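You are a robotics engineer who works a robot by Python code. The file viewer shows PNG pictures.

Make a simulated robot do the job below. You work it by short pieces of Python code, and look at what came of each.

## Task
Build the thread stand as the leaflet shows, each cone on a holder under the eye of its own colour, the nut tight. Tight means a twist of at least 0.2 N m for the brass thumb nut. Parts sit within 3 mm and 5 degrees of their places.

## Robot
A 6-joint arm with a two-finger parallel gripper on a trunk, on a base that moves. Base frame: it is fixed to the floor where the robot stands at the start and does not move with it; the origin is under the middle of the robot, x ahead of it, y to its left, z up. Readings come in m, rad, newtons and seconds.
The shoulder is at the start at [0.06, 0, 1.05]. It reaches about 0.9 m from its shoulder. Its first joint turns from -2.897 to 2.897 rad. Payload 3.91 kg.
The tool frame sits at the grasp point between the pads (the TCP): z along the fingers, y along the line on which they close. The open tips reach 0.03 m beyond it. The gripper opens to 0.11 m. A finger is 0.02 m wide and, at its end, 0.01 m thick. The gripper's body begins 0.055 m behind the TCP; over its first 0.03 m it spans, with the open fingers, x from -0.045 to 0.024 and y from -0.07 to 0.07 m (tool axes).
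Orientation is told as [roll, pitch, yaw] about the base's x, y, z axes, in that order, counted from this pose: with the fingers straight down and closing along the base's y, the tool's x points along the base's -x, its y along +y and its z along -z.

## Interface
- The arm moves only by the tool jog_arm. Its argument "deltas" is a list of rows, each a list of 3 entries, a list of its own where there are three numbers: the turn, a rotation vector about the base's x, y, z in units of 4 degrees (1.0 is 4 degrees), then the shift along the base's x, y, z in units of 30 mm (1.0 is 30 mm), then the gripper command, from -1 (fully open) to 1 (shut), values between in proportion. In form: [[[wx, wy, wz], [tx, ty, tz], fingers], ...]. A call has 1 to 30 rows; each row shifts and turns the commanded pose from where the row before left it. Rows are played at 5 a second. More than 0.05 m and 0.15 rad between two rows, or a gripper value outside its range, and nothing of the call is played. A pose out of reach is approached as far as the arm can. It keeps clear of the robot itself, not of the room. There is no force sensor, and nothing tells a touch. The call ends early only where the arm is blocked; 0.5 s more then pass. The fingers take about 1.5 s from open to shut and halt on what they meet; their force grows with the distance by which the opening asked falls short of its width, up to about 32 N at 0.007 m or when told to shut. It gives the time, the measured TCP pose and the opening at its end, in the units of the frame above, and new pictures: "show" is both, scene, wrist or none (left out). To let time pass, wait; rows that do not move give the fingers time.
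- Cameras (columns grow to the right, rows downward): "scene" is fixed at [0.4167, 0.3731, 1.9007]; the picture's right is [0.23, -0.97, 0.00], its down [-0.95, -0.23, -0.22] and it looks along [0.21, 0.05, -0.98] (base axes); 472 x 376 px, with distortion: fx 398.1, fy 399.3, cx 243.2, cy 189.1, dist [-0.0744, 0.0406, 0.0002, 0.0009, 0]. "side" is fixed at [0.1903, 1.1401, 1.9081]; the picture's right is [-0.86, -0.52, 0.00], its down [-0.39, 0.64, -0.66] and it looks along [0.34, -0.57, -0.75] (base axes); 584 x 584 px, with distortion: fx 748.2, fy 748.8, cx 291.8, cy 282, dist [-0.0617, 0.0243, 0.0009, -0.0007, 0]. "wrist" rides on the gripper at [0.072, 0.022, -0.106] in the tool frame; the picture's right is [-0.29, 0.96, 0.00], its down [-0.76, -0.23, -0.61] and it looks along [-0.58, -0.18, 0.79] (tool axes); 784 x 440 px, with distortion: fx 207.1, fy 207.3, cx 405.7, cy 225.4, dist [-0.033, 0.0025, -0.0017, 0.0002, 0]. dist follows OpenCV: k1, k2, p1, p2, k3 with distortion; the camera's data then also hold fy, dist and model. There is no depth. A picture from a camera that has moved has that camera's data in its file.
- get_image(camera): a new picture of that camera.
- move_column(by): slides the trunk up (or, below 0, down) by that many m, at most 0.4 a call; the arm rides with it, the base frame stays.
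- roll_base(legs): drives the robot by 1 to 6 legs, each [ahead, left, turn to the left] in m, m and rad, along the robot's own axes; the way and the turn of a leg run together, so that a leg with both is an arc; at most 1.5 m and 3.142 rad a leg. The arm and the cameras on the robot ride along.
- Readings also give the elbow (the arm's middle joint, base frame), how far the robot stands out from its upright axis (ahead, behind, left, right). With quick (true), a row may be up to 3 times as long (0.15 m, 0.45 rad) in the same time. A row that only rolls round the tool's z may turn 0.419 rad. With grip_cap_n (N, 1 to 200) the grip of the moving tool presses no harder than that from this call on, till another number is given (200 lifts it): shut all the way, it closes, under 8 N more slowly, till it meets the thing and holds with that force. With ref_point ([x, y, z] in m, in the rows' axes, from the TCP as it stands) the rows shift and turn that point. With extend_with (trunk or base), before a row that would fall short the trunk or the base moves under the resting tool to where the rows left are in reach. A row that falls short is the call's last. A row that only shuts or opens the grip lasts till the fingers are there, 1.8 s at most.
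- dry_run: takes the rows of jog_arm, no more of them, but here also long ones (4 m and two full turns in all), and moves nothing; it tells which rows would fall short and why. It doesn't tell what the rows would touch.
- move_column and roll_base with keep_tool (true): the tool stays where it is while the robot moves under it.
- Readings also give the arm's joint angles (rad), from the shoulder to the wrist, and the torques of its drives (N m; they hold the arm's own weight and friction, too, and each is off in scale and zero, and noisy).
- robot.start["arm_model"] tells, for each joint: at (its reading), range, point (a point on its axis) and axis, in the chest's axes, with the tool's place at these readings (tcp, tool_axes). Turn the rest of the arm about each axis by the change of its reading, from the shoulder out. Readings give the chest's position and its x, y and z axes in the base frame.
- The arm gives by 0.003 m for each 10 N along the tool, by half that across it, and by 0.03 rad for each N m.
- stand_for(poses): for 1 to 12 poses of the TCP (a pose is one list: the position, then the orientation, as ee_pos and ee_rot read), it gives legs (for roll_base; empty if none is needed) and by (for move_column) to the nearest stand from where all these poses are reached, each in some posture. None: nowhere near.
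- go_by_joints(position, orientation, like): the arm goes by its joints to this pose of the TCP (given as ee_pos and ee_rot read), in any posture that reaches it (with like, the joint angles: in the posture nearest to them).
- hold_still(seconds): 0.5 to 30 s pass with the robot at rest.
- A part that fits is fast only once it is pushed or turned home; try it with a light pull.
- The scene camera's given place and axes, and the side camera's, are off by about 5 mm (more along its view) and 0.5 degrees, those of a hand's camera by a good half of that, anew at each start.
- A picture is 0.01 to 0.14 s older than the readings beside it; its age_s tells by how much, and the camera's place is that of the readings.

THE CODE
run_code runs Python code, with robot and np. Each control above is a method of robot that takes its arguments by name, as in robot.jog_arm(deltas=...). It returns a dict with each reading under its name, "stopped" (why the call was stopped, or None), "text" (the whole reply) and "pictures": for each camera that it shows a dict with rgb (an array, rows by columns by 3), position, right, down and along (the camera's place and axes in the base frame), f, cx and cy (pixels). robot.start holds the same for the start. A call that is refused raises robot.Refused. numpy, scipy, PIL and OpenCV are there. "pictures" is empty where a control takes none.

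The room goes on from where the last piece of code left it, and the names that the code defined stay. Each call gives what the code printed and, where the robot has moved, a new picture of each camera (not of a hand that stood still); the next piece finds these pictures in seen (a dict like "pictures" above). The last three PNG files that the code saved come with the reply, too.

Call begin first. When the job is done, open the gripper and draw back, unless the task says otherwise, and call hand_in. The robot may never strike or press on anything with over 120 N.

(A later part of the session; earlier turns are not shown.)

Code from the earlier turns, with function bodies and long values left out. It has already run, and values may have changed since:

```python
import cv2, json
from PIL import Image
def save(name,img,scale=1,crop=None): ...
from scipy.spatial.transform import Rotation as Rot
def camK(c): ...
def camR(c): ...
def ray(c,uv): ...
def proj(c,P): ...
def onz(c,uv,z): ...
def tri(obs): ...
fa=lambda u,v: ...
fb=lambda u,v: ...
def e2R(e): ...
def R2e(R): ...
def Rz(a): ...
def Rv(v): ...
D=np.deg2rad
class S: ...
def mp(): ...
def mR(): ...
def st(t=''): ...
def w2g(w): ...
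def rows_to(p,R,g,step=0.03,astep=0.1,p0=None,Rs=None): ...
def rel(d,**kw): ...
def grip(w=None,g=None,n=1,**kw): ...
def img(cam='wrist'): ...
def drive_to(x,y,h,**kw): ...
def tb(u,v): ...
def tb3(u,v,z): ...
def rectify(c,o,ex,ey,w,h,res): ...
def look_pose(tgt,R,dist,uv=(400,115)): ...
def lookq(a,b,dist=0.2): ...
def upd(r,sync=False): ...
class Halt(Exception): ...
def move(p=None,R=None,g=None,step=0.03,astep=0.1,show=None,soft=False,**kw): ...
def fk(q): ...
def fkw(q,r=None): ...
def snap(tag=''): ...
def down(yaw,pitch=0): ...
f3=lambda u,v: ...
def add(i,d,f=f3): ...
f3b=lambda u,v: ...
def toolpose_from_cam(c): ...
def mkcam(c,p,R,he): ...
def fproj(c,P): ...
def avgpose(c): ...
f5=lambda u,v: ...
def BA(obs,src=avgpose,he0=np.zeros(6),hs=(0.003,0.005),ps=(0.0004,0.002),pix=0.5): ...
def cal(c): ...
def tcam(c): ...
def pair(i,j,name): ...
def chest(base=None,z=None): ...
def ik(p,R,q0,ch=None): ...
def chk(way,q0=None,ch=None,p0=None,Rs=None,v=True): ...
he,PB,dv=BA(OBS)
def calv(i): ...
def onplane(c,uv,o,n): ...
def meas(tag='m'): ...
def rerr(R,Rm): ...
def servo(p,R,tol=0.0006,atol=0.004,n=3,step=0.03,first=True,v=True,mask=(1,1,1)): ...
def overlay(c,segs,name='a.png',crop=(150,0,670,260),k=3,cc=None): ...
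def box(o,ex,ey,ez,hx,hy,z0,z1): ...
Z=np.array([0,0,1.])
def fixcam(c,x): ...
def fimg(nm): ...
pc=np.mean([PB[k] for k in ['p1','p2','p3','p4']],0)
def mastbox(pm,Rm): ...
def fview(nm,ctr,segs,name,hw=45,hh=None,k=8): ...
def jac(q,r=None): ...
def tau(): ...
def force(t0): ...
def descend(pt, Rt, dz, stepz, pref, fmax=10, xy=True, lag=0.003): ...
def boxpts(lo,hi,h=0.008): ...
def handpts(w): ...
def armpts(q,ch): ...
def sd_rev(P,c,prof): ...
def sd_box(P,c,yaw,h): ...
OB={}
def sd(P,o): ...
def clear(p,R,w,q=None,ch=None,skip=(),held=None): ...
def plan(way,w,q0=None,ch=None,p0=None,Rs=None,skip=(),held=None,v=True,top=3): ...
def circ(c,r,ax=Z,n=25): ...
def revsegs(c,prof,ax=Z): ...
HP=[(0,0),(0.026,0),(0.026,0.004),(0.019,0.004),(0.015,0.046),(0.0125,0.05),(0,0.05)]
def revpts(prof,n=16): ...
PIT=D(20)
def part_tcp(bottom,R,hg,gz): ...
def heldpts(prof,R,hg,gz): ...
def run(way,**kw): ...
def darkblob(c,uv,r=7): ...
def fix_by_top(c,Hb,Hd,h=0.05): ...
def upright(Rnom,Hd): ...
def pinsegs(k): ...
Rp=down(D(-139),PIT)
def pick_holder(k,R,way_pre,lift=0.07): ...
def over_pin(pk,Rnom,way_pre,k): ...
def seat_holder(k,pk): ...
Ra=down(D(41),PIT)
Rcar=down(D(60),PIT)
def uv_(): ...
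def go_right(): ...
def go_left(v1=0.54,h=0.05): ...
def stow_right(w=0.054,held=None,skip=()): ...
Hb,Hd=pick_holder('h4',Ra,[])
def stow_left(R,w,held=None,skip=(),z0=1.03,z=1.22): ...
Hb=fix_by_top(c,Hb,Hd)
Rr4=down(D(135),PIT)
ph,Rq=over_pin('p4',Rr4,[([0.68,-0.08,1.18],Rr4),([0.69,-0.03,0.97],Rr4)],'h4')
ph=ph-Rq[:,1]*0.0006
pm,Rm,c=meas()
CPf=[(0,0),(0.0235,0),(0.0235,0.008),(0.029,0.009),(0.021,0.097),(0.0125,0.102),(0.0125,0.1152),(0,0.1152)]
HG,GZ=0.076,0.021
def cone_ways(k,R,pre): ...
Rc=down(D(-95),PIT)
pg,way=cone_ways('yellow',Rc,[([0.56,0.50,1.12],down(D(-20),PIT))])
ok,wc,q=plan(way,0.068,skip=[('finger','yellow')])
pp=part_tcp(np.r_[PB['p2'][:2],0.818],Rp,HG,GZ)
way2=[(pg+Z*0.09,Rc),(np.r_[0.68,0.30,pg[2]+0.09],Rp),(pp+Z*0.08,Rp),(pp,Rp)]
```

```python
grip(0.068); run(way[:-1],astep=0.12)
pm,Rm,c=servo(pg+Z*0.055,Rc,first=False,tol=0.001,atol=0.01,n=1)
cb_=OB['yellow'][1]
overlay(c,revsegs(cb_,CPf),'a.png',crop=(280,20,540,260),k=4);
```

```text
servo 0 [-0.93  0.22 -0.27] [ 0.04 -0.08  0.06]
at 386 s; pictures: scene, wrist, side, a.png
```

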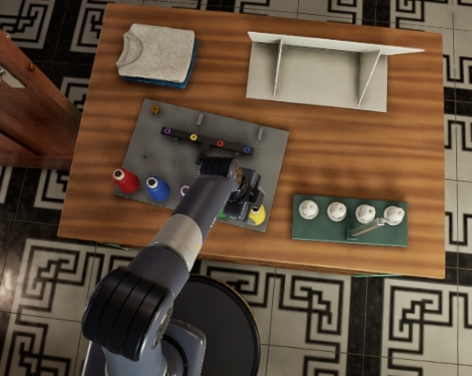

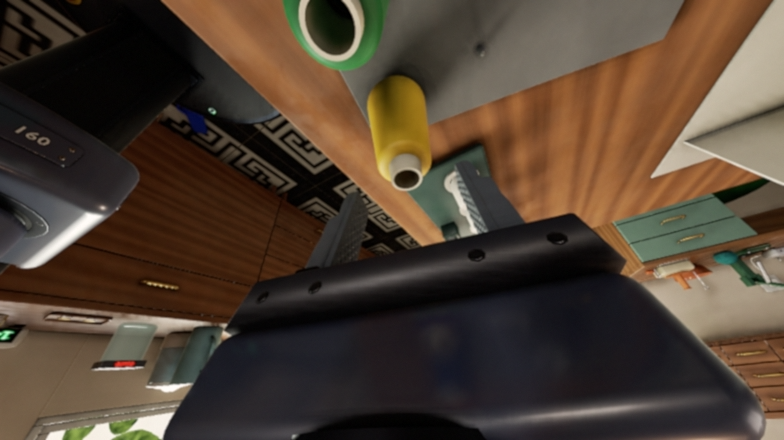

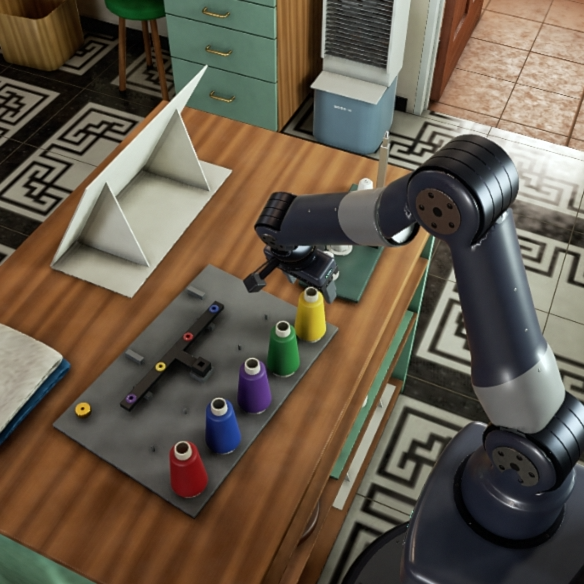

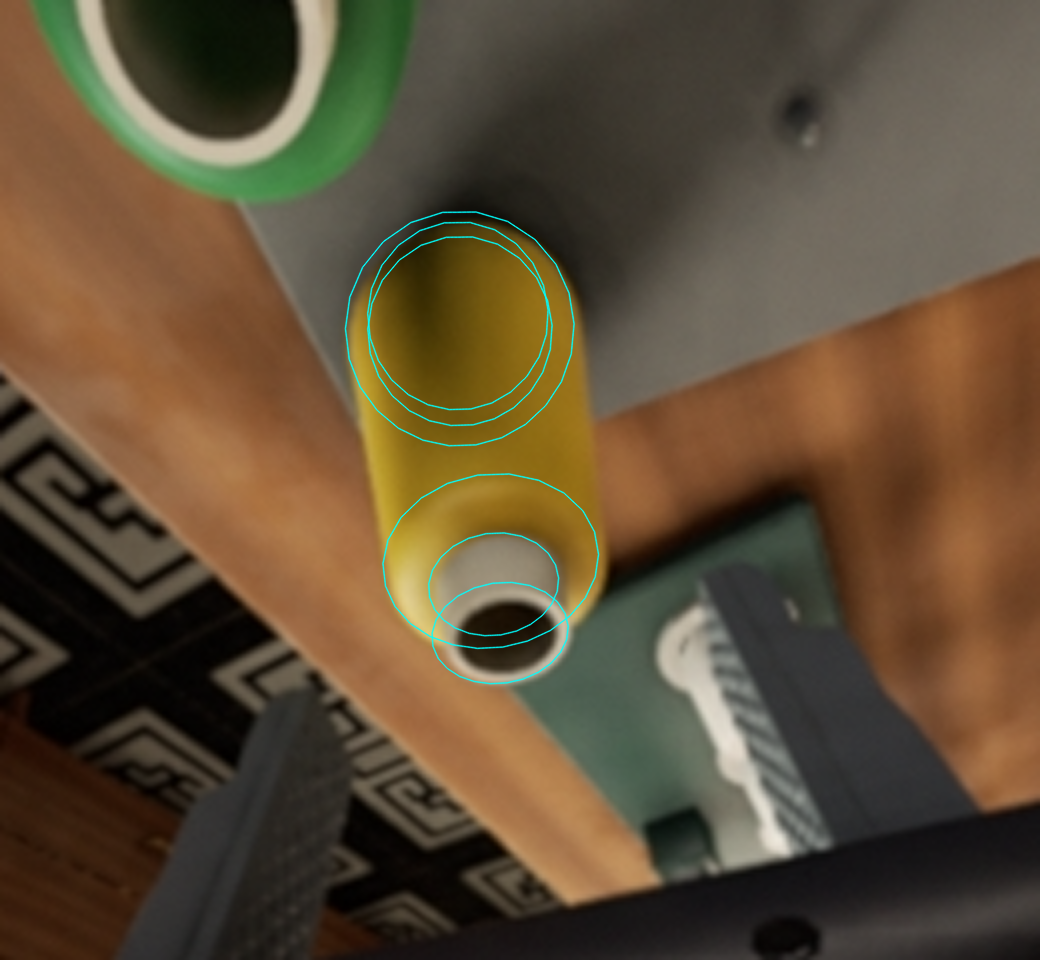

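```python
def conetop(c,cc,top,ax=Z):
    # fit the inner edge of the white rim: dark inside, bright ring
    g=cv2.GaussianBlur(c['rgb'].astype(np.float32).min(2),(0,0),0.5)
    e1=np.cross(ax,[0,1,0.01]);e1/=np.linalg.norm(e1);e2=np.cross(ax,e1);t=np.linspace(0,2*np.pi,48,endpoint=False)
    U=np.cos(t)[:,None]*e1+np.sin(t)[:,None]*e2
    def samp(P):
        uv=fproj(cc,P).astype(np.float32); return cv2.remap(g,uv[None,:,0],uv[None,:,1],cv2.INTER_LINEAR)[0]
    best=None
    for st_,n in [(0.0007,6),(0.00015,5)]:
        c0=top if best is None else best[1]; best=None
        for a in np.arange(-n,n+1)*st_:
            for b in np.arange(-n,n+1)*st_:
                o=c0+a*e1+b*e2; sc=np.mean(samp(o+U*0.0107)-samp(o+U*0.008))
                if best is None or sc>best[0]: best=(sc,o)
    return best[1],best[0]
def grab_cone(k,R,pg):
    cb_=OB[k][1].copy(); pm,Rm,c=meas()
    t,sc=conetop(c,cal(c),cb_+Z*0.1152); print('seen offset',np.round((t-cb_-Z*0.1152)*1000,1),sc); assert np.linalg.norm((t-cb_)[:2])<0.004 and sc>40
    cb_[:2]=0.25*cb_[:2]+0.75*t[:2]; pg2=part_tcp(cb_,R,HG,GZ)
    rel(pg2-pg-Z*0.055,step=0.012)
    pm0,Rm0,c_pre=servo(pg2,R,first=False,tol=0.0011,atol=0.01,n=2)
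    grip(g=1,grip_cap_n=20); pm,Rm,c_gr=meas(); print('width',S.r['width'])
    pm=(pm+pm0)/2; Rm=Rot.from_matrix([Rm,Rm0]).mean().as_matrix()
    Hb=Rm.T@(cb_-pm); Hd=Rm.T@Z; Hb[1]=0
    t0=tau(); rel([0,0,0.02],step=0.005); print('F',np.round(force(t0),1)); rel([0,0,0.07],step=0.015)
    pm,Rm,c=meas(); print(Hb,Hd,S.r['width'])
    CR2=(310,60,510,260)
    a=overlay(c_pre,revsegs(cb_,CPf),None,crop=CR2,k=4)
    d=overlay(c,revsegs(Hb,CPf,Hd),None,crop=CR2,k=4,cc=tcam(c))
    Image.fromarray(np.hstack([a,d])).save('a.png')
    return Hb,Hd
Hb,Hd=grab_cone('yellow',Rc,pg)
```

```text
seen offset [ 0.9 -1.  -0. ] 112.54367
  servo 0 [-0.63  1.45  2.09] [ 0.01 -0.05  0.03]
  servo 1 [ 1.4   1.46 -1.13] [ 0.05  0.05 -0.03]
  servo 2 [-1.07 -1.1  -0.26] [-0.01 -0.05 -0.02]
width 0.0459
F [ 0.2  0.2 -0.3]
[0.025  0.     0.0927] [-0.3427 -0.0018 -0.9394] 0.0459
at 393 s; pictures: scene, wrist, side, a.png
```

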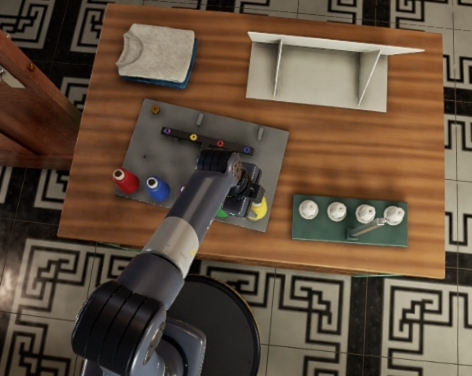

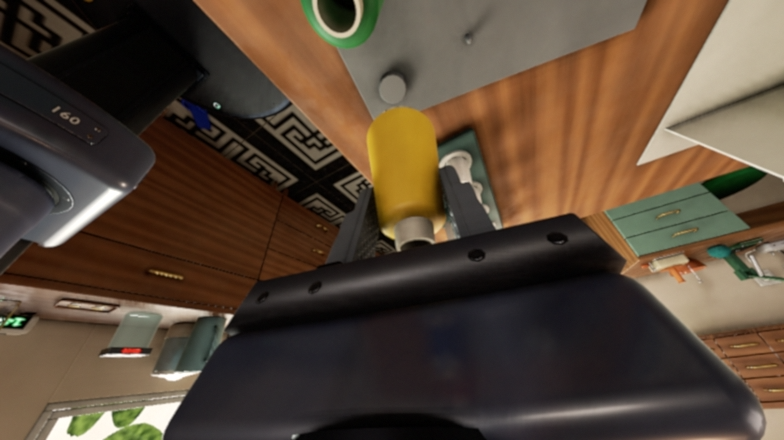

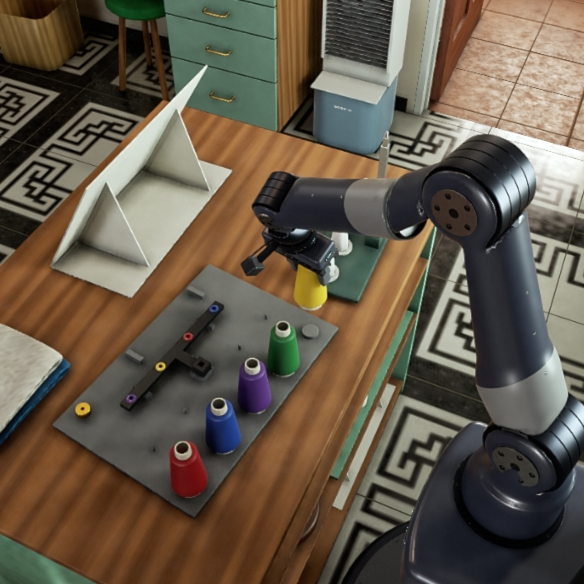

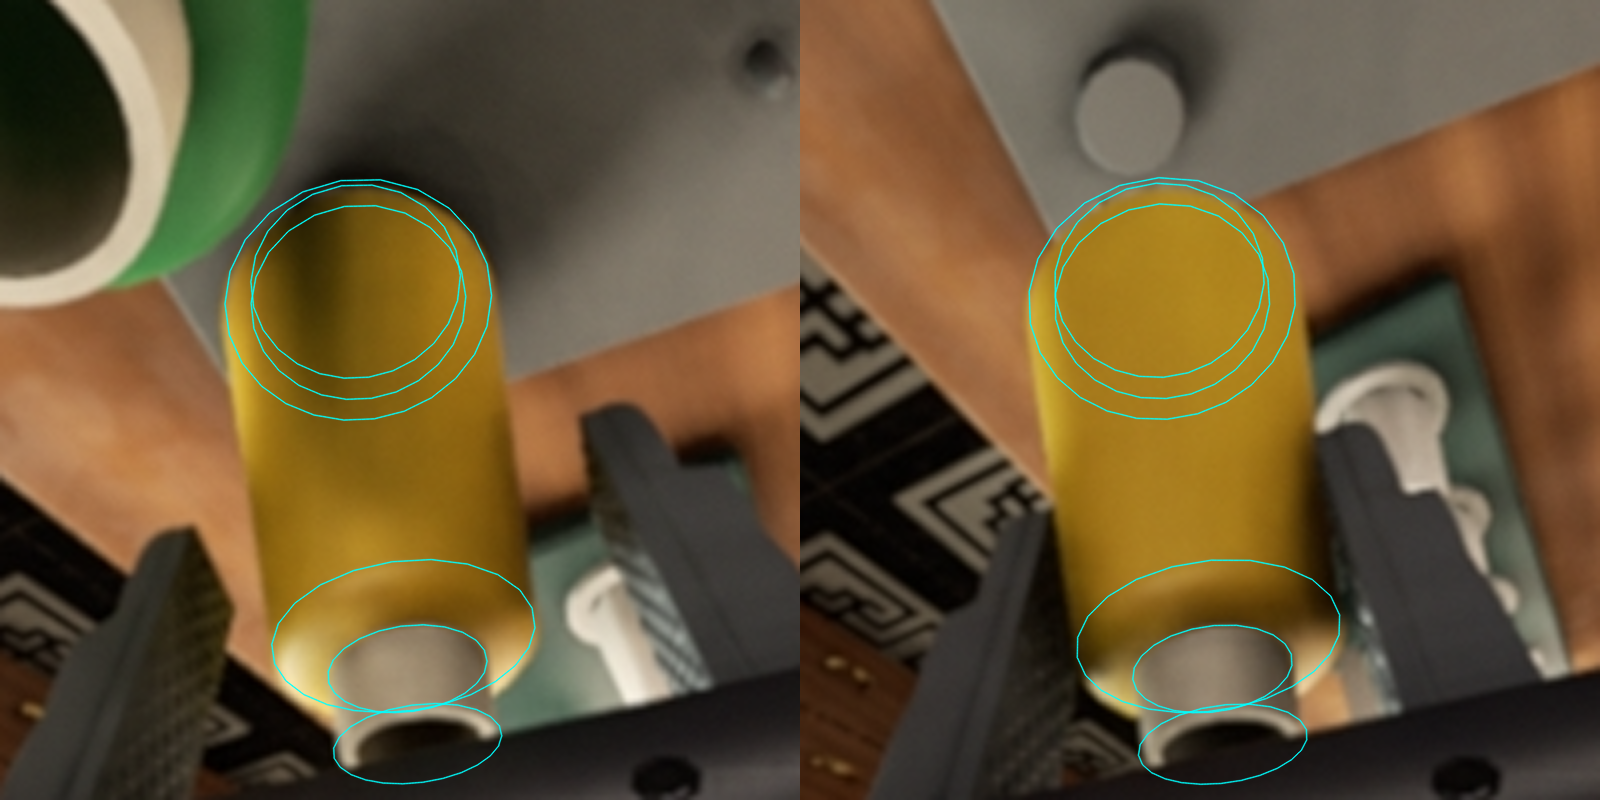

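```python
HOLD={'p1':'h2','p2':'h3','p3':'h1','p4':'h4'}
def over_holder(pk,Rnom,way_pre,k):
    Rq=upright(Rnom,Hd); pin=PB[pk]; ph=pin+Z*0.012-Rq@Hb
    way=way_pre+[(ph+Z*0.02,Rq)]
    held=heldpts(CPf,Rnom,HG,GZ)
    ok,wc,q=plan(way,0.046,skip=[k],held=held); assert ok and wc>0.012
    ok,wc,q=plan([(ph-Z*0.065,Rq)],0.062,q0=q,p0=way[-1][0],Rs=Rq,skip=[k,HOLD[pk],pk,('held','plate'),('held','table')],held=held); assert ok and wc>0.008
    run(way,step=0.02)
    pm,Rm,c=servo(ph,Rq,tol=0.0008,atol=0.008,n=2,step=0.01)
    hbw=pm+Rm@Hb; print('over pin',np.round((hbw-pin)*1000,1))
    segs=revsegs(hbw,CPf,Rm@Hd)+sum([revsegs(OB[h][1],HP[:3]) for h in HOLD.values()],[])
    overlay(c,segs,'b.png',crop=(260,0,560,260),k=4)
    return ph,Rq
ph,Rq=over_holder('p2',Rp,[(np.r_[0.68,0.30,S.p[2]+0.005],Rp)],'yellow')
fview('side',PB['p2']+Z*0.04,revsegs(mp()+mR()@Hb,CPf,mR()@Hd),'c.png',45,65,7);
```

```text
q [ 0.38  0.94  0.84 -0.3   1.55  2.13] |q5|>1.15 lim 0.46 err 0.0000 [('held-h2', 47), ('held-p1', 48), ('held-green', 55)]
  q [ 0.57  1.07  0.6  -0.33  1.59  1.91] |q5|>1.55 lim 0.42 err 0.0000 [('held-p2', 32), ('held-p1', 33), ('held-mast', 34)]
  q [ 0.58  1.15  0.69 -0.33  1.42  1.97] |q5|>1.42 lim 0.46 err 0.0000 [('held-sock', 23), ('held-h2', 24), ('held-h1', 25)]
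  servo 0 [-0.21  0.83 -0.62] [ 0.07 -0.04 -0.25]
  servo 1 [-0.11  0.73 -0.7 ] [ 0.04 -0.06 -0.25]
  servo 2 [ 0.15  0.47 -0.46] [ 0.04 -0.07 -0.25]
over pin [-0.2 -0.6 12.5]
at 399 s; pictures: scene, wrist, side, b.png, c.png
```

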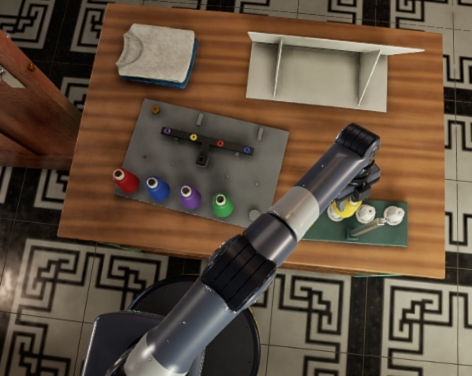

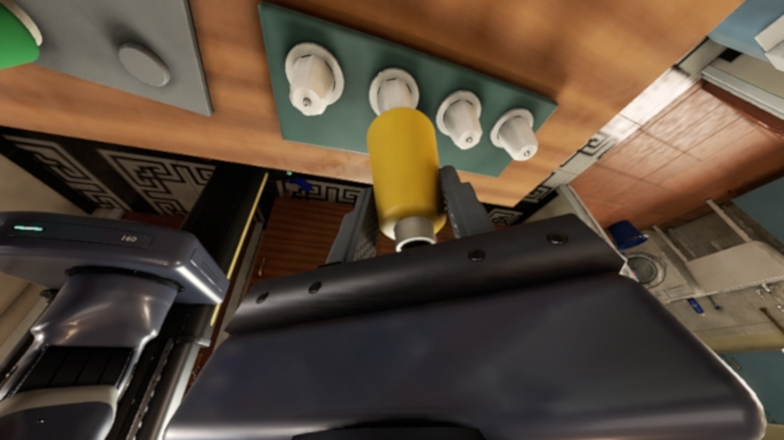

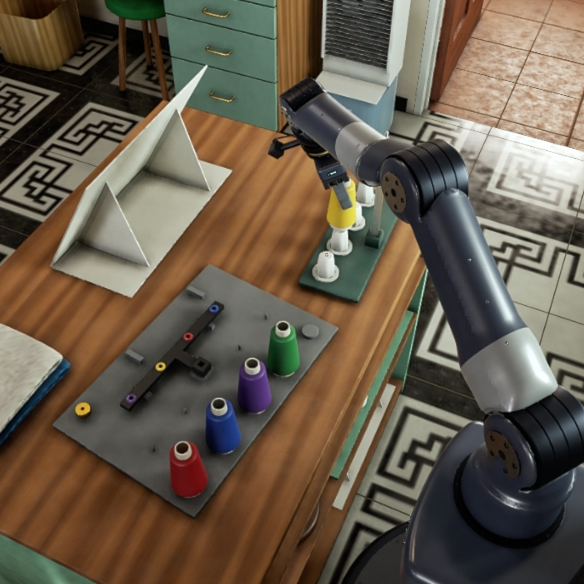

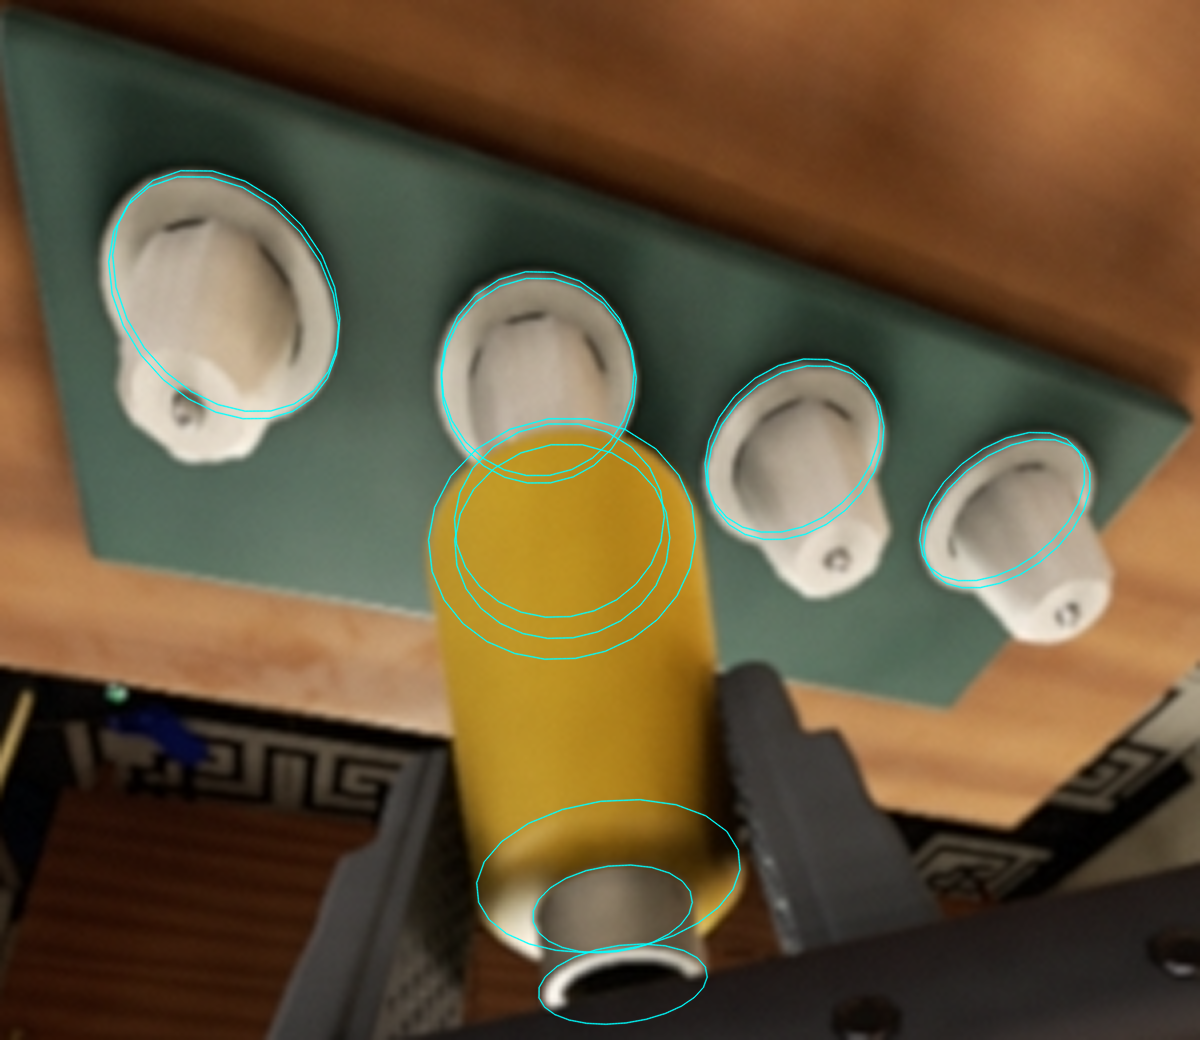

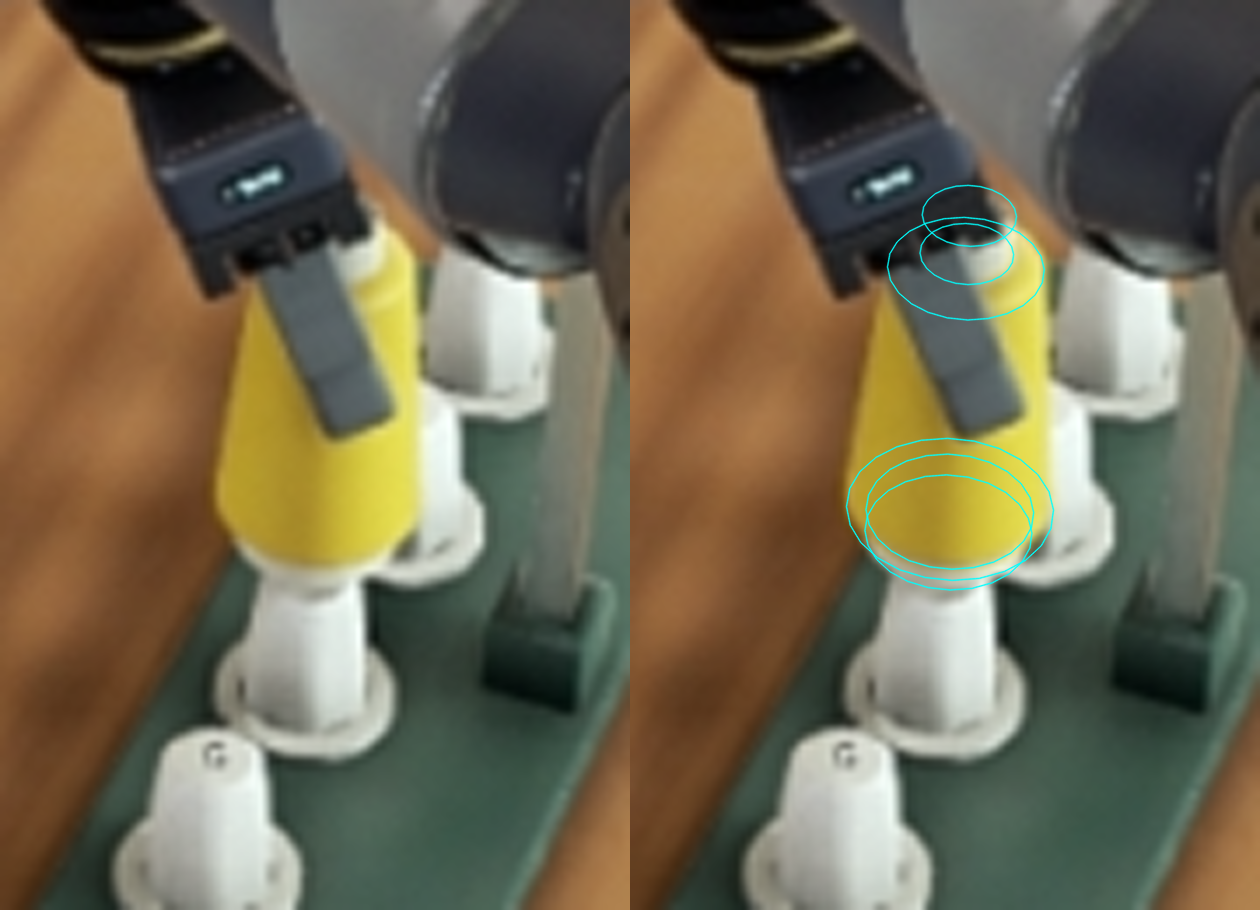

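```python
pm,Rm,c=descend(ph,Rq,0.052,0.0075,Hb,fmax=6,lag=0.004)
pm,Rm,c=descend(ph,Rq,0.022,0.002,Hb,fmax=13,lag=0.0075)
overlay(c,revsegs(Hb,CPf,Hd),'a.png',crop=(310,60,510,260),k=4,cc=tcam(c))
fview('side',PB['p2']+Z*0.0,revsegs(pm+Rm@Hb,CPf,Rm@Hd),'c.png',45,65,7);
```

```text
ref [655.4 168.3 872.4] exy [ 0.5 -0.2] lag -1.8 rot [-0.03 -0.06 -0.25] F [-0.3 -0.3 -0.2] w 0.0459
ref [657.  166.4 865.8] exy [-1.   1.6] lag -0.9 rot [ 0.07 -0.03 -0.19] F [-0.1  0.2 -0.1] w 0.0459
ref [655.2 167.6 857.1] exy [0.9 0.5] lag -2.1 rot [ 0.02  0.02 -0.21] F [-0.2 -0.2 -0.9] w 0.0459
ref [655.4 167.6 850.1] exy [0.7 0.4] lag -1.6 rot [ 0.08  0.   -0.22] F [-0.   0.3 -0. ] w 0.0459
ref [655.8 168.4 843. ] exy [ 0.2 -0.2] lag -1.2 rot [-0.03 -0.01 -0.21] F [-0.2  0.  -0.2] w 0.0459
ref [656.9 167.6 834.8] exy [-0.9  0.4] lag -1.9 rot [ 0.09 -0.01 -0.24] F [-0.2  0.1  0.4] w 0.0459
ref [656.3 167.6 827.6] exy [-0.4  0.4] lag -2.1 rot [ 0.05 -0.04 -0.25] F [-0.4 -0.  -0.3] w 0.0459
ref [655.7 169.6 826.4] exy [ 0.3 -1.5] lag 0.9 rot [ 0.02 -0.02 -0.27] F [ 0.   0.1 -0. ] w 0.0459
ref [656.4 169.1 824.6] exy [-0.4 -1. ] lag 1.0 rot [-0.   -0.01 -0.22] F [ 0.  -0.2 -0.6] w 0.0459
ref [654.8 168.3 822.6] exy [ 1.1 -0.2] lag 1.0 rot [ 0.01 -0.03 -0.17] F [-0.1 -0.1  0.1] w 0.0459
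ref [656.4 168.7 821.4] exy [-0.4 -0.7] lag 1.9 rot [ 0.03 -0.   -0.24] F [ 0.1  0.  -0.5] w 0.0459
ref [655.9 167.7 818.1] exy [0.1 0.4] lag 0.6 rot [-0.01 -0.03 -0.28] F [-0.  -0.1 -0.4] w 0.0459
ref [655.7 167.5 817.8] exy [0.4 0.5] lag 2.2 rot [ 0.02  0.01 -0.26] F [ 0.1  0.1 -4.2] w 0.0459
ref [656.2 167.6 817.6] exy [-0.2  0.4] lag 4.1 rot [ 0.   -0.01 -0.33] F [ 1.  -1.4 -9.1] w 0.0459
ref [656.  168.1 817.4] exy [-0.2 -0.3] lag 5.8 rot [ 0.18 -0.16 -0.23] F [  3.3  -0.1 -13.6] w 0.0459
contact
at 408 s; pictures: scene, wrist, side, a.png, c.png
```

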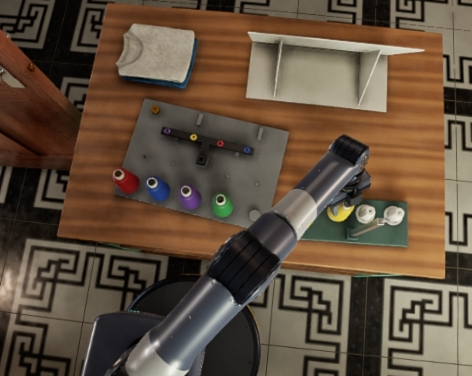

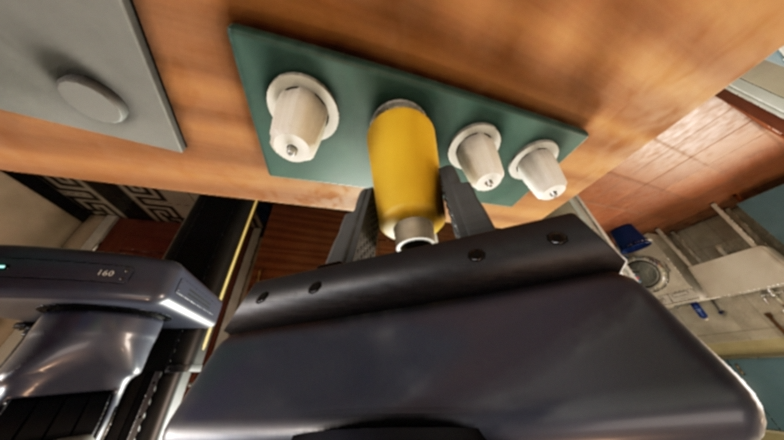

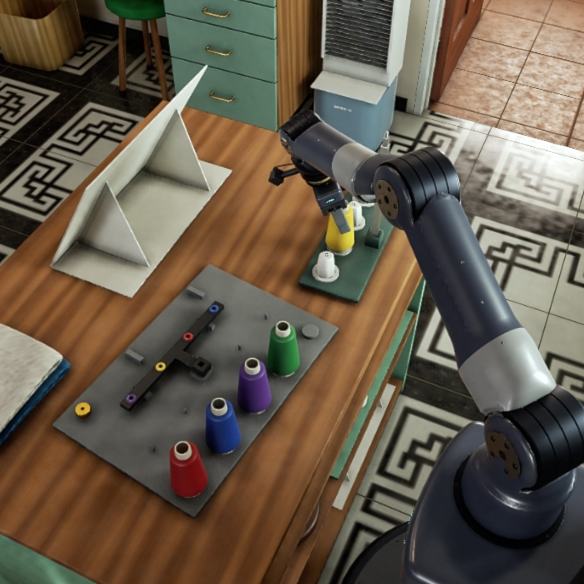

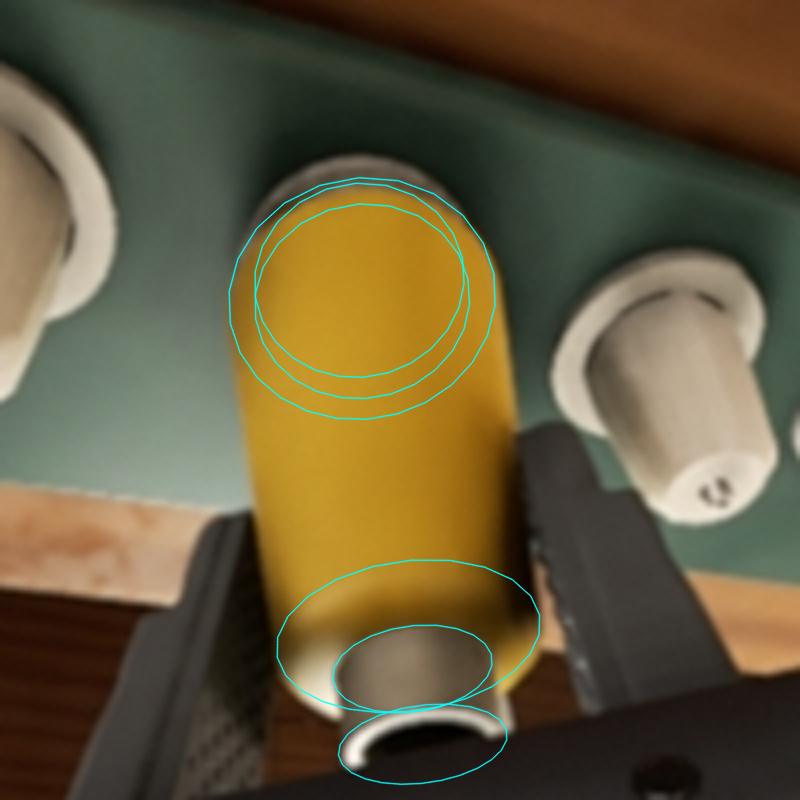

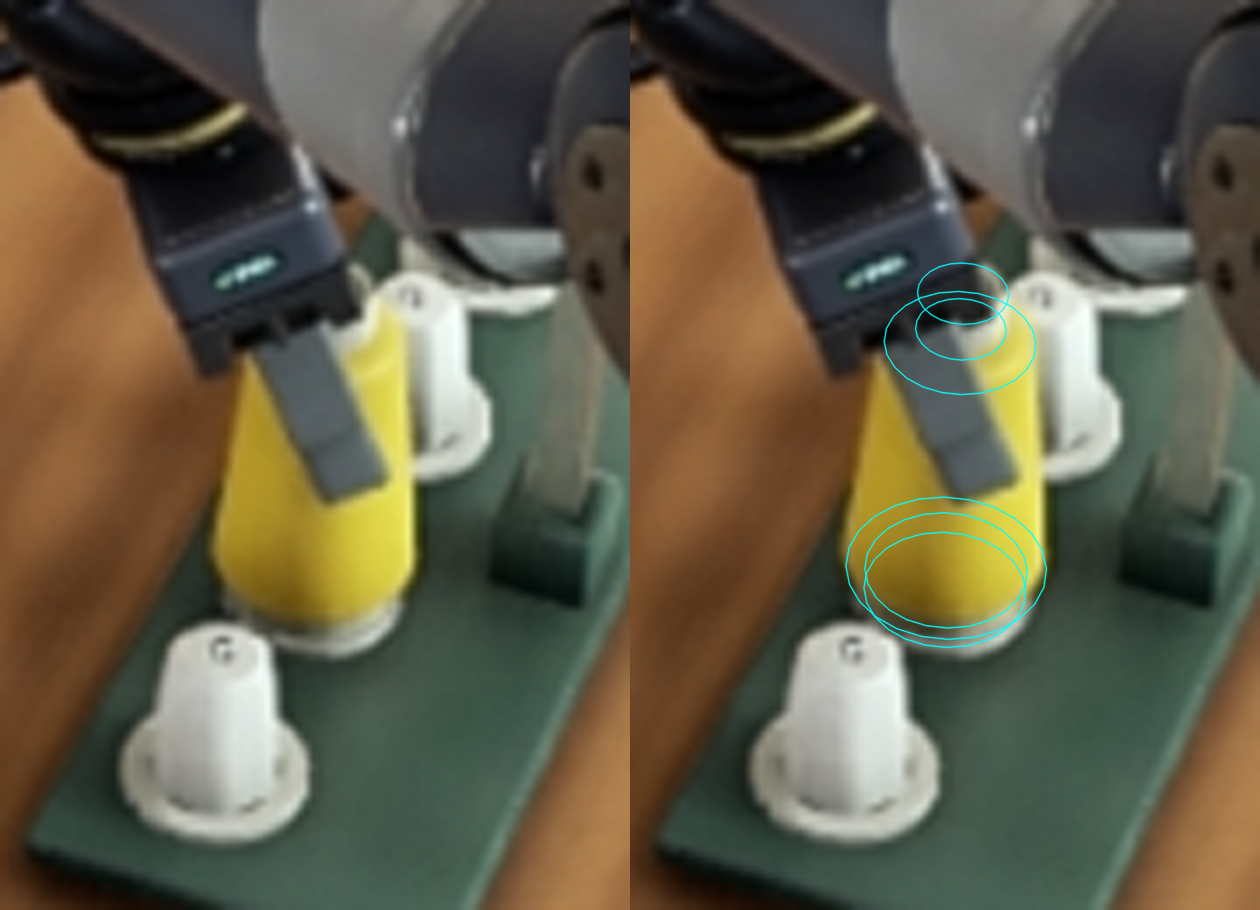

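```python
def release_cone(k,pk):
    rel([0,0,0.0045]); grip(0.062); rel([0,0,0.075],step=0.015)
    OB[k]=('rev',np.r_[PB[pk][:2],0.8177],CPf)
release_cone('yellow','p2')
def goto_cone(k,R,pre):
    pg,way=cone_ways(k,R,pre)
    ok,wc,q=plan(way,0.068,skip=[('finger',k)]); assert ok and wc>0.012
    run(way[:1],astep=0.12); grip(0.068); run(way[1:-1],astep=0.12)
    servo(pg+Z*0.055,R,first=False,tol=0.001,atol=0.01,n=1)
    return pg
pg=goto_cone('purple',Rc,[(np.r_[0.68,0.30,1.03],Rp)])
Hb,Hd=grab_cone('purple',Rc,pg)
Rp1=down(D(-110),PIT)
ph,Rq=over_holder('p1',Rp1,[(np.r_[0.68,0.56,1.0],Rc),(np.r_[0.69,0.36,1.0],Rp1)],'purple')
```

```text
q [ 0.38  0.91  0.79 -0.3   1.62  2.11] |q5|>1.57 lim 0.39 err 0.0000 [('finger-yellow', 35), ('body-mast', 64), ('finger-mast', 70)]
  q [-0.19  0.52  1.44 -0.34  1.31  2.  ] |q5|>1.31 lim 0.44 err 0.0000 [('finger-green', 74), ('finger-blue', 106), ('finger-yellow', 125)]
  q [-0.19  0.63  1.52 -0.37  1.13  2.07] |q5|>1.13 lim 0.76 err 0.0000 [('finger-green', 68), ('finger-blue', 71), ('body-blue', 84)]
  q [-0.19  0.73  1.56 -0.39  1.01  2.13] |q5|>1.01 lim 0.87 err 0.0000 [('body-purple', 35), ('body-blue', 38), ('cam-blue', 39)]
  servo 0 [0.27 1.12 0.8 ] [ 0.21 -0.03  0.24]
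  servo 1 [-0.42  0.29 -0.98] [ 0.15 -0.07  0.25]
seen offset [ 0.7 -0.3 -0. ] 118.68915
  servo 0 [ 0.15  0.97 -1.45] [ 0.17 -0.1   0.22]
  servo 1 [0.45 0.05 0.23] [ 0.13 -0.1   0.25]
width 0.0459
F [ 0.4 -0.3 -0.5]
[0.0259 0.     0.0923] [-0.3447  0.0017 -0.9387] 0.0459
  q [-0.13  0.74  1.19 -0.35  1.32  1.94] |q5|>1.24 lim 0.69 err 0.0000 [('held-green', 41), ('held-blue', 45), ('held-hub', 63)]
  q [ 0.25  0.82  1.04 -0.36  1.34  1.81] |q5|>1.31 lim 0.67 err 0.0000 [('held-green', 34), ('finger-green', 59), ('held-hub', 64)]
  q [ 0.46  0.8   1.09 -0.37  1.24  1.63] |q5|>1.24 lim 0.69 err 0.0000 [('held-yellow', 28), ('held-p1', 31), ('held-h2', 37)]
  q [ 0.46  0.92  1.16 -0.4   1.07  1.7 ] |q5|>1.07 lim 0.81 err 0.0000 [('held-yellow', 21), ('held-h3', 24), ('finger-yellow', 32)]
  servo 0 [ 0.56  1.62 -0.81] [ 0.09  0.04 -0.07]
  servo 1 [-0.2  -0.04  0.44] [ 0.15  0.12 -0.13]
over pin [ 0.4 -0.2 11.6]
at 431 s; pictures: scene, wrist, side, a.png, b.png
```

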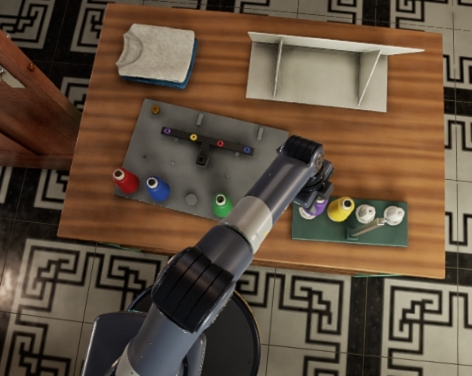

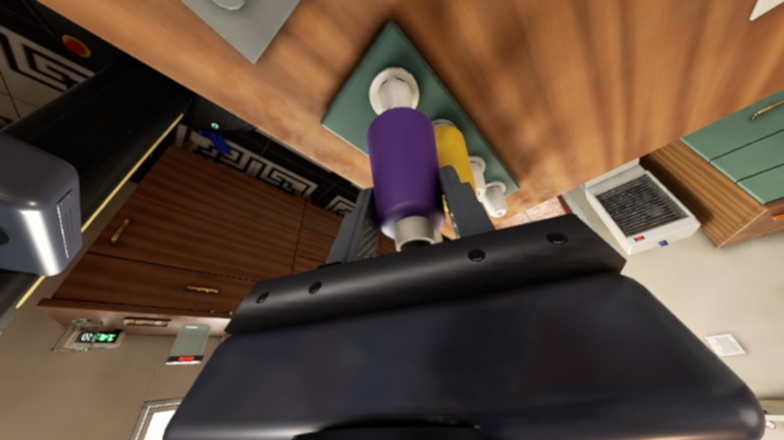

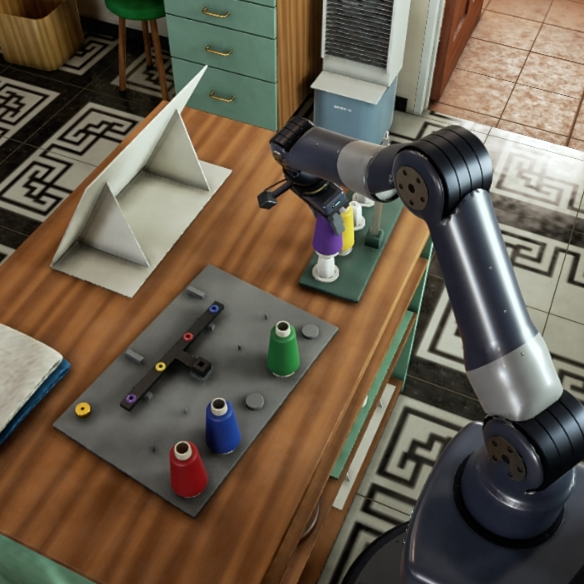

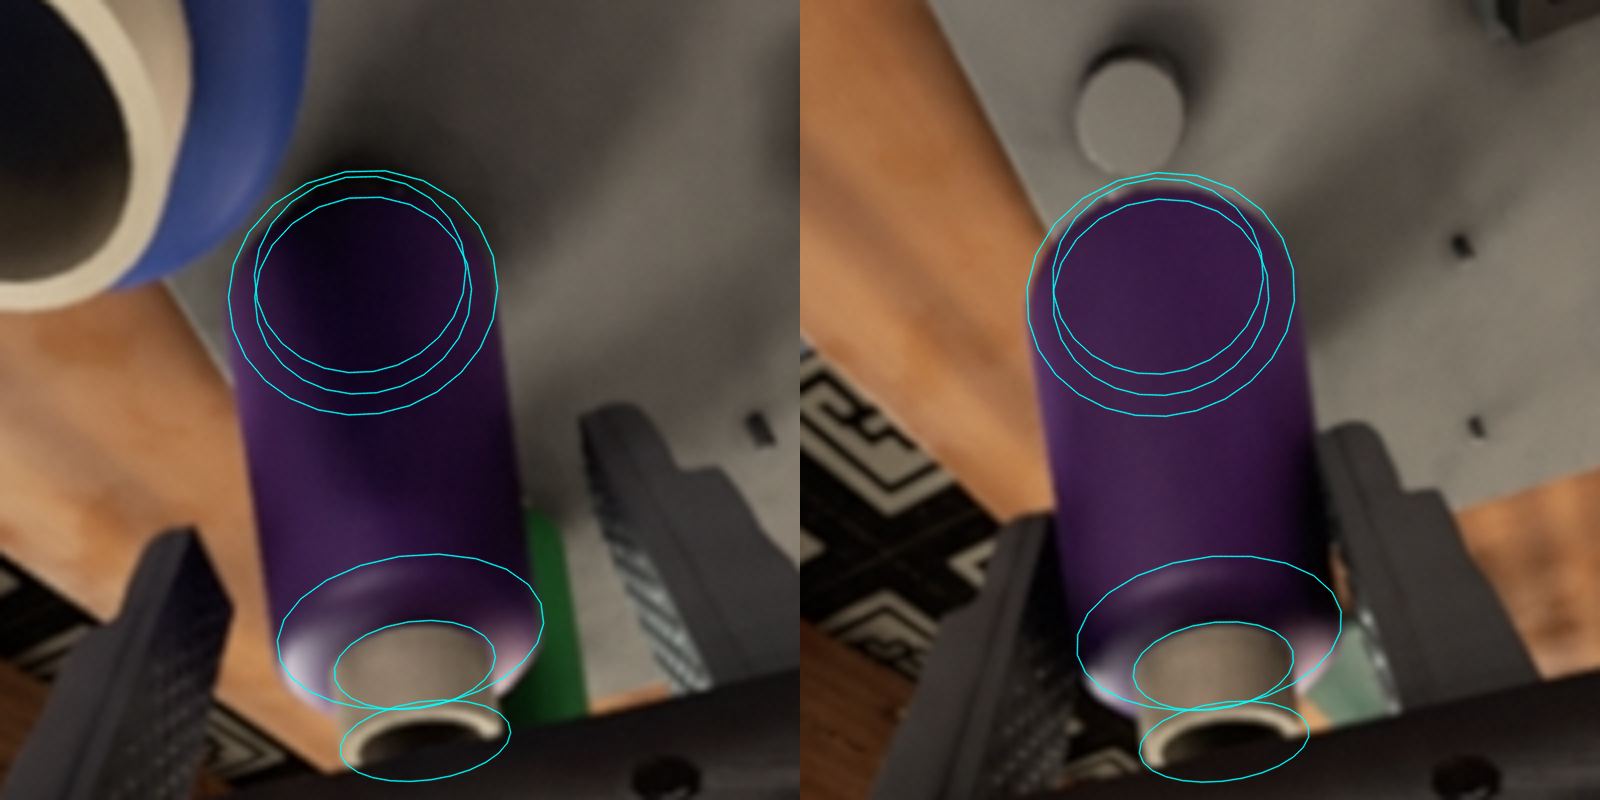

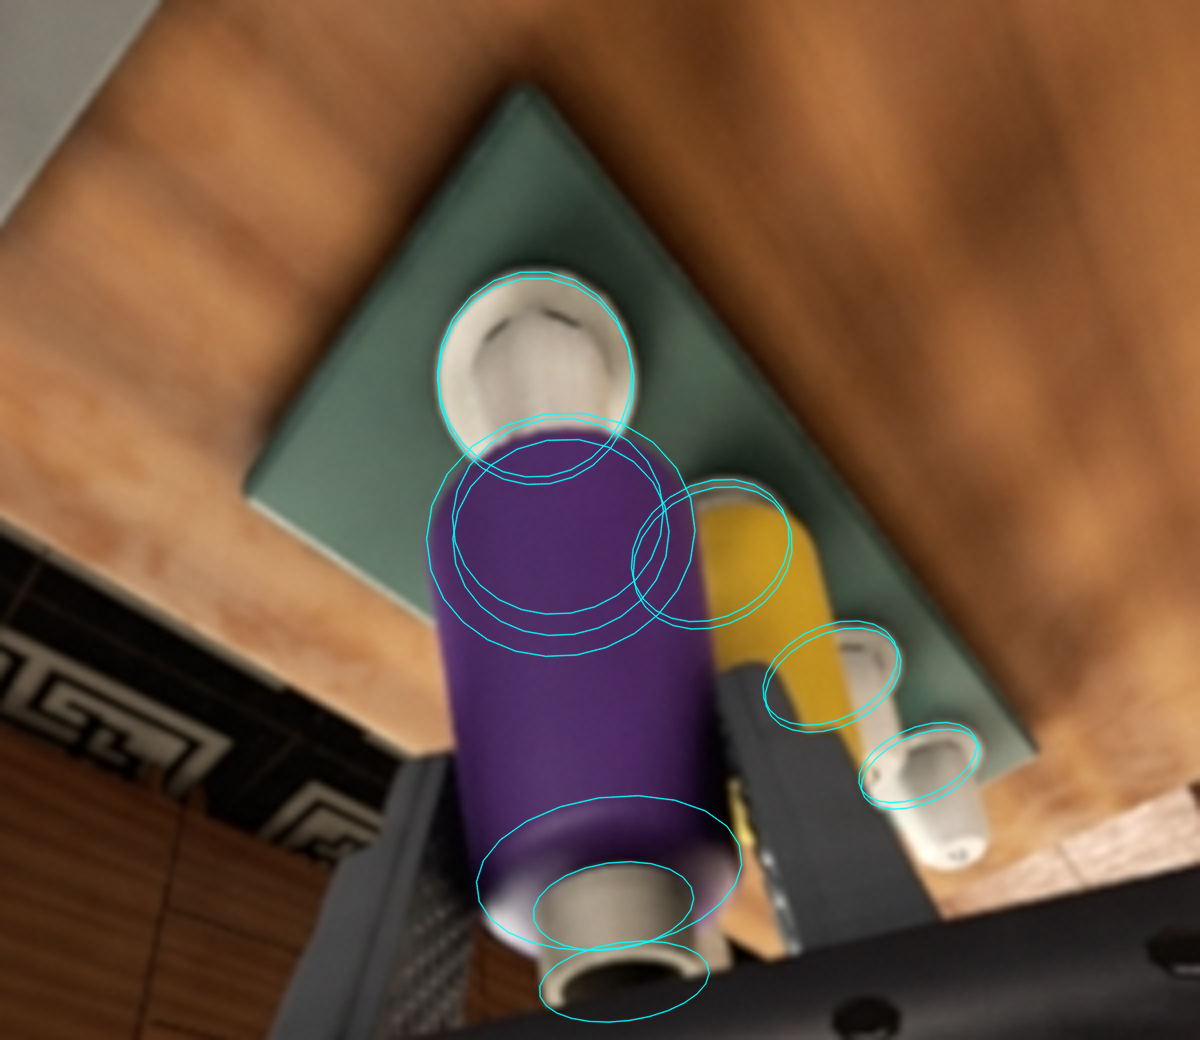

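```python
def seat_cone(k,pk):
    pm,Rm,c=descend(ph,Rq,0.0555,0.008,Hb,fmax=7,lag=0.004)
    z=(pm+Rm@Hb)[2]; assert z<0.830,z
    pm,Rm,c=descend(ph,Rq,0.022,0.002,Hb,fmax=12,lag=0.0075)
    z=(pm+Rm@Hb)[2]; assert z<0.8197,z
    overlay(c,revsegs(Hb,CPf,Hd),'c.png',crop=(310,60,510,260),k=3,cc=tcam(c))
    release_cone(k,pk)
seat_cone('purple','p1')
Rc2=down(D(85),PIT)
pg=goto_cone('red',Rc2,[(np.r_[0.66,0.36,1.05],Rp1),(np.r_[0.62,0.55,1.06],down(D(-10),PIT))])
Hb,Hd=grab_cone('red',Rc2,pg)
```

```text
ref [644.6 244.9 873. ] exy [-0.2  0. ] lag 0.7 rot [ 0.17  0.07 -0.1 ] F [0.1 0.3 0.3] w 0.0459
ref [644.1 244.9 864. ] exy [ 0.2 -0. ] lag -0.3 rot [ 0.21  0.03 -0.06] F [0.3 0.4 0.1] w 0.0459
ref [644.8 245.  856.4] exy [-0.4 -0.1] lag 0.1 rot [ 0.16  0.04 -0.04] F [ 0.1 -0.5 -0.4] w 0.0459
ref [645.9 244.1 849. ] exy [-1.6  0.9] lag 0.7 rot [ 0.11  0.05 -0.14] F [0.2 0.7 0.3] w 0.0459
ref [643.4 245.7 840. ] exy [ 0.9 -0.7] lag -0.3 rot [ 0.16  0.04 -0.06] F [ 0.1  0.2 -0.3] w 0.0459
ref [643.7 244.3 831.4] exy [0.7 0.5] lag -0.9 rot [ 0.2   0.06 -0.08] F [-0.2 -0.1 -0.4] w 0.0459
ref [645.7 245.3 824.3] exy [-1.3 -0.5] lag -0.6 rot [ 0.21  0.06 -0.05] F [-0.2  0.7  0.3] w 0.0459
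ref [643.9 244.7 822.5] exy [0.5 0.2] lag 0.2 rot [ 0.15  0.07 -0.07] F [-0.1 -0.5 -0.1] w 0.0459
ref [643.9 245.2 820.8] exy [ 0.4 -0.4] lag 0.5 rot [ 0.18  0.04 -0.03] F [ 0.  -0.3 -0.4] w 0.0459
ref [644.8 244.4 818.4] exy [-0.3  0.6] lag 0.1 rot [ 0.16  0.08 -0.07] F [-0.  -0.6 -0.6] w 0.0459
ref [644.4 244.4 818.3] exy [0.4 0.3] lag 2.0 rot [ 0.33  0.29 -0.07] F [-1.2  0.  -4. ] w 0.0459
ref [643.8 244.8 818.3] exy [0.4 0.1] lag 4.1 rot [ 0.13 -0.07 -0.01] F [ 0.2 -1.3 -9.3] w 0.0459
ref [644.  244.7 817.8] exy [0.3 0. ] lag 5.6 rot [ 0.28 -0.03 -0.07] F [  1.4  -0.2 -14.4] w 0.0459
contact
  q [ 0.26  0.69  1.11 -0.35  1.4   1.78] |q5|>1.25 lim 0.61 err 0.0000 [('finger-purple', 45), ('finger-yellow', 79), ('finger-p1', 106)]
  q [-0.01  0.32  1.64 -0.11  0.85  0.29] |q5|>0.85 lim 0.67 err 0.0000 [('finger-green', 101), ('finger-blue', 118), ('finger-purple', 137)]
  q [-0.25  0.52  1.45  0.37  1.07 -1.35] |q5|>0.82 lim 0.94 err 0.0000 [('finger-blue', 86), ('finger-green', 107), ('body-blue', 152)]
  q [-0.25  0.62  1.53  0.42  0.9  -1.44] |q5|>0.90 lim 1.00 err 0.0000 [('finger-blue', 70), ('body-blue', 84), ('body-red', 87)]
  q [-0.25  0.73  1.57  0.47  0.77 -1.52] |q5|>0.77 lim 1.09 err 0.0000 [('body-red', 35), ('body-blue', 38), ('cam-blue', 39)]
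  servo 0 [ 2.69  2.38 -0.  ] [ 0.27 -0.23 -0.03]
  servo 1 [ 0.03 -1.2   0.1 ] [ 0.23 -0.18 -0.01]
seen offset [ 0.9 -0.6 -0. ] 85.43409
  servo 0 [-0.75 -0.98 -0.09] [ 0.25 -0.23  0.01]
  servo 1 [ 0.63  0.08 -0.62] [ 0.2  -0.25  0.01]
width 0.0458
F [0.2 0.1 0. ]
[0.026  0.     0.0929] [-0.3402  0.0027 -0.9403] 0.0455
at 461 s; pictures: scene, wrist, side, c.png, a.png
```

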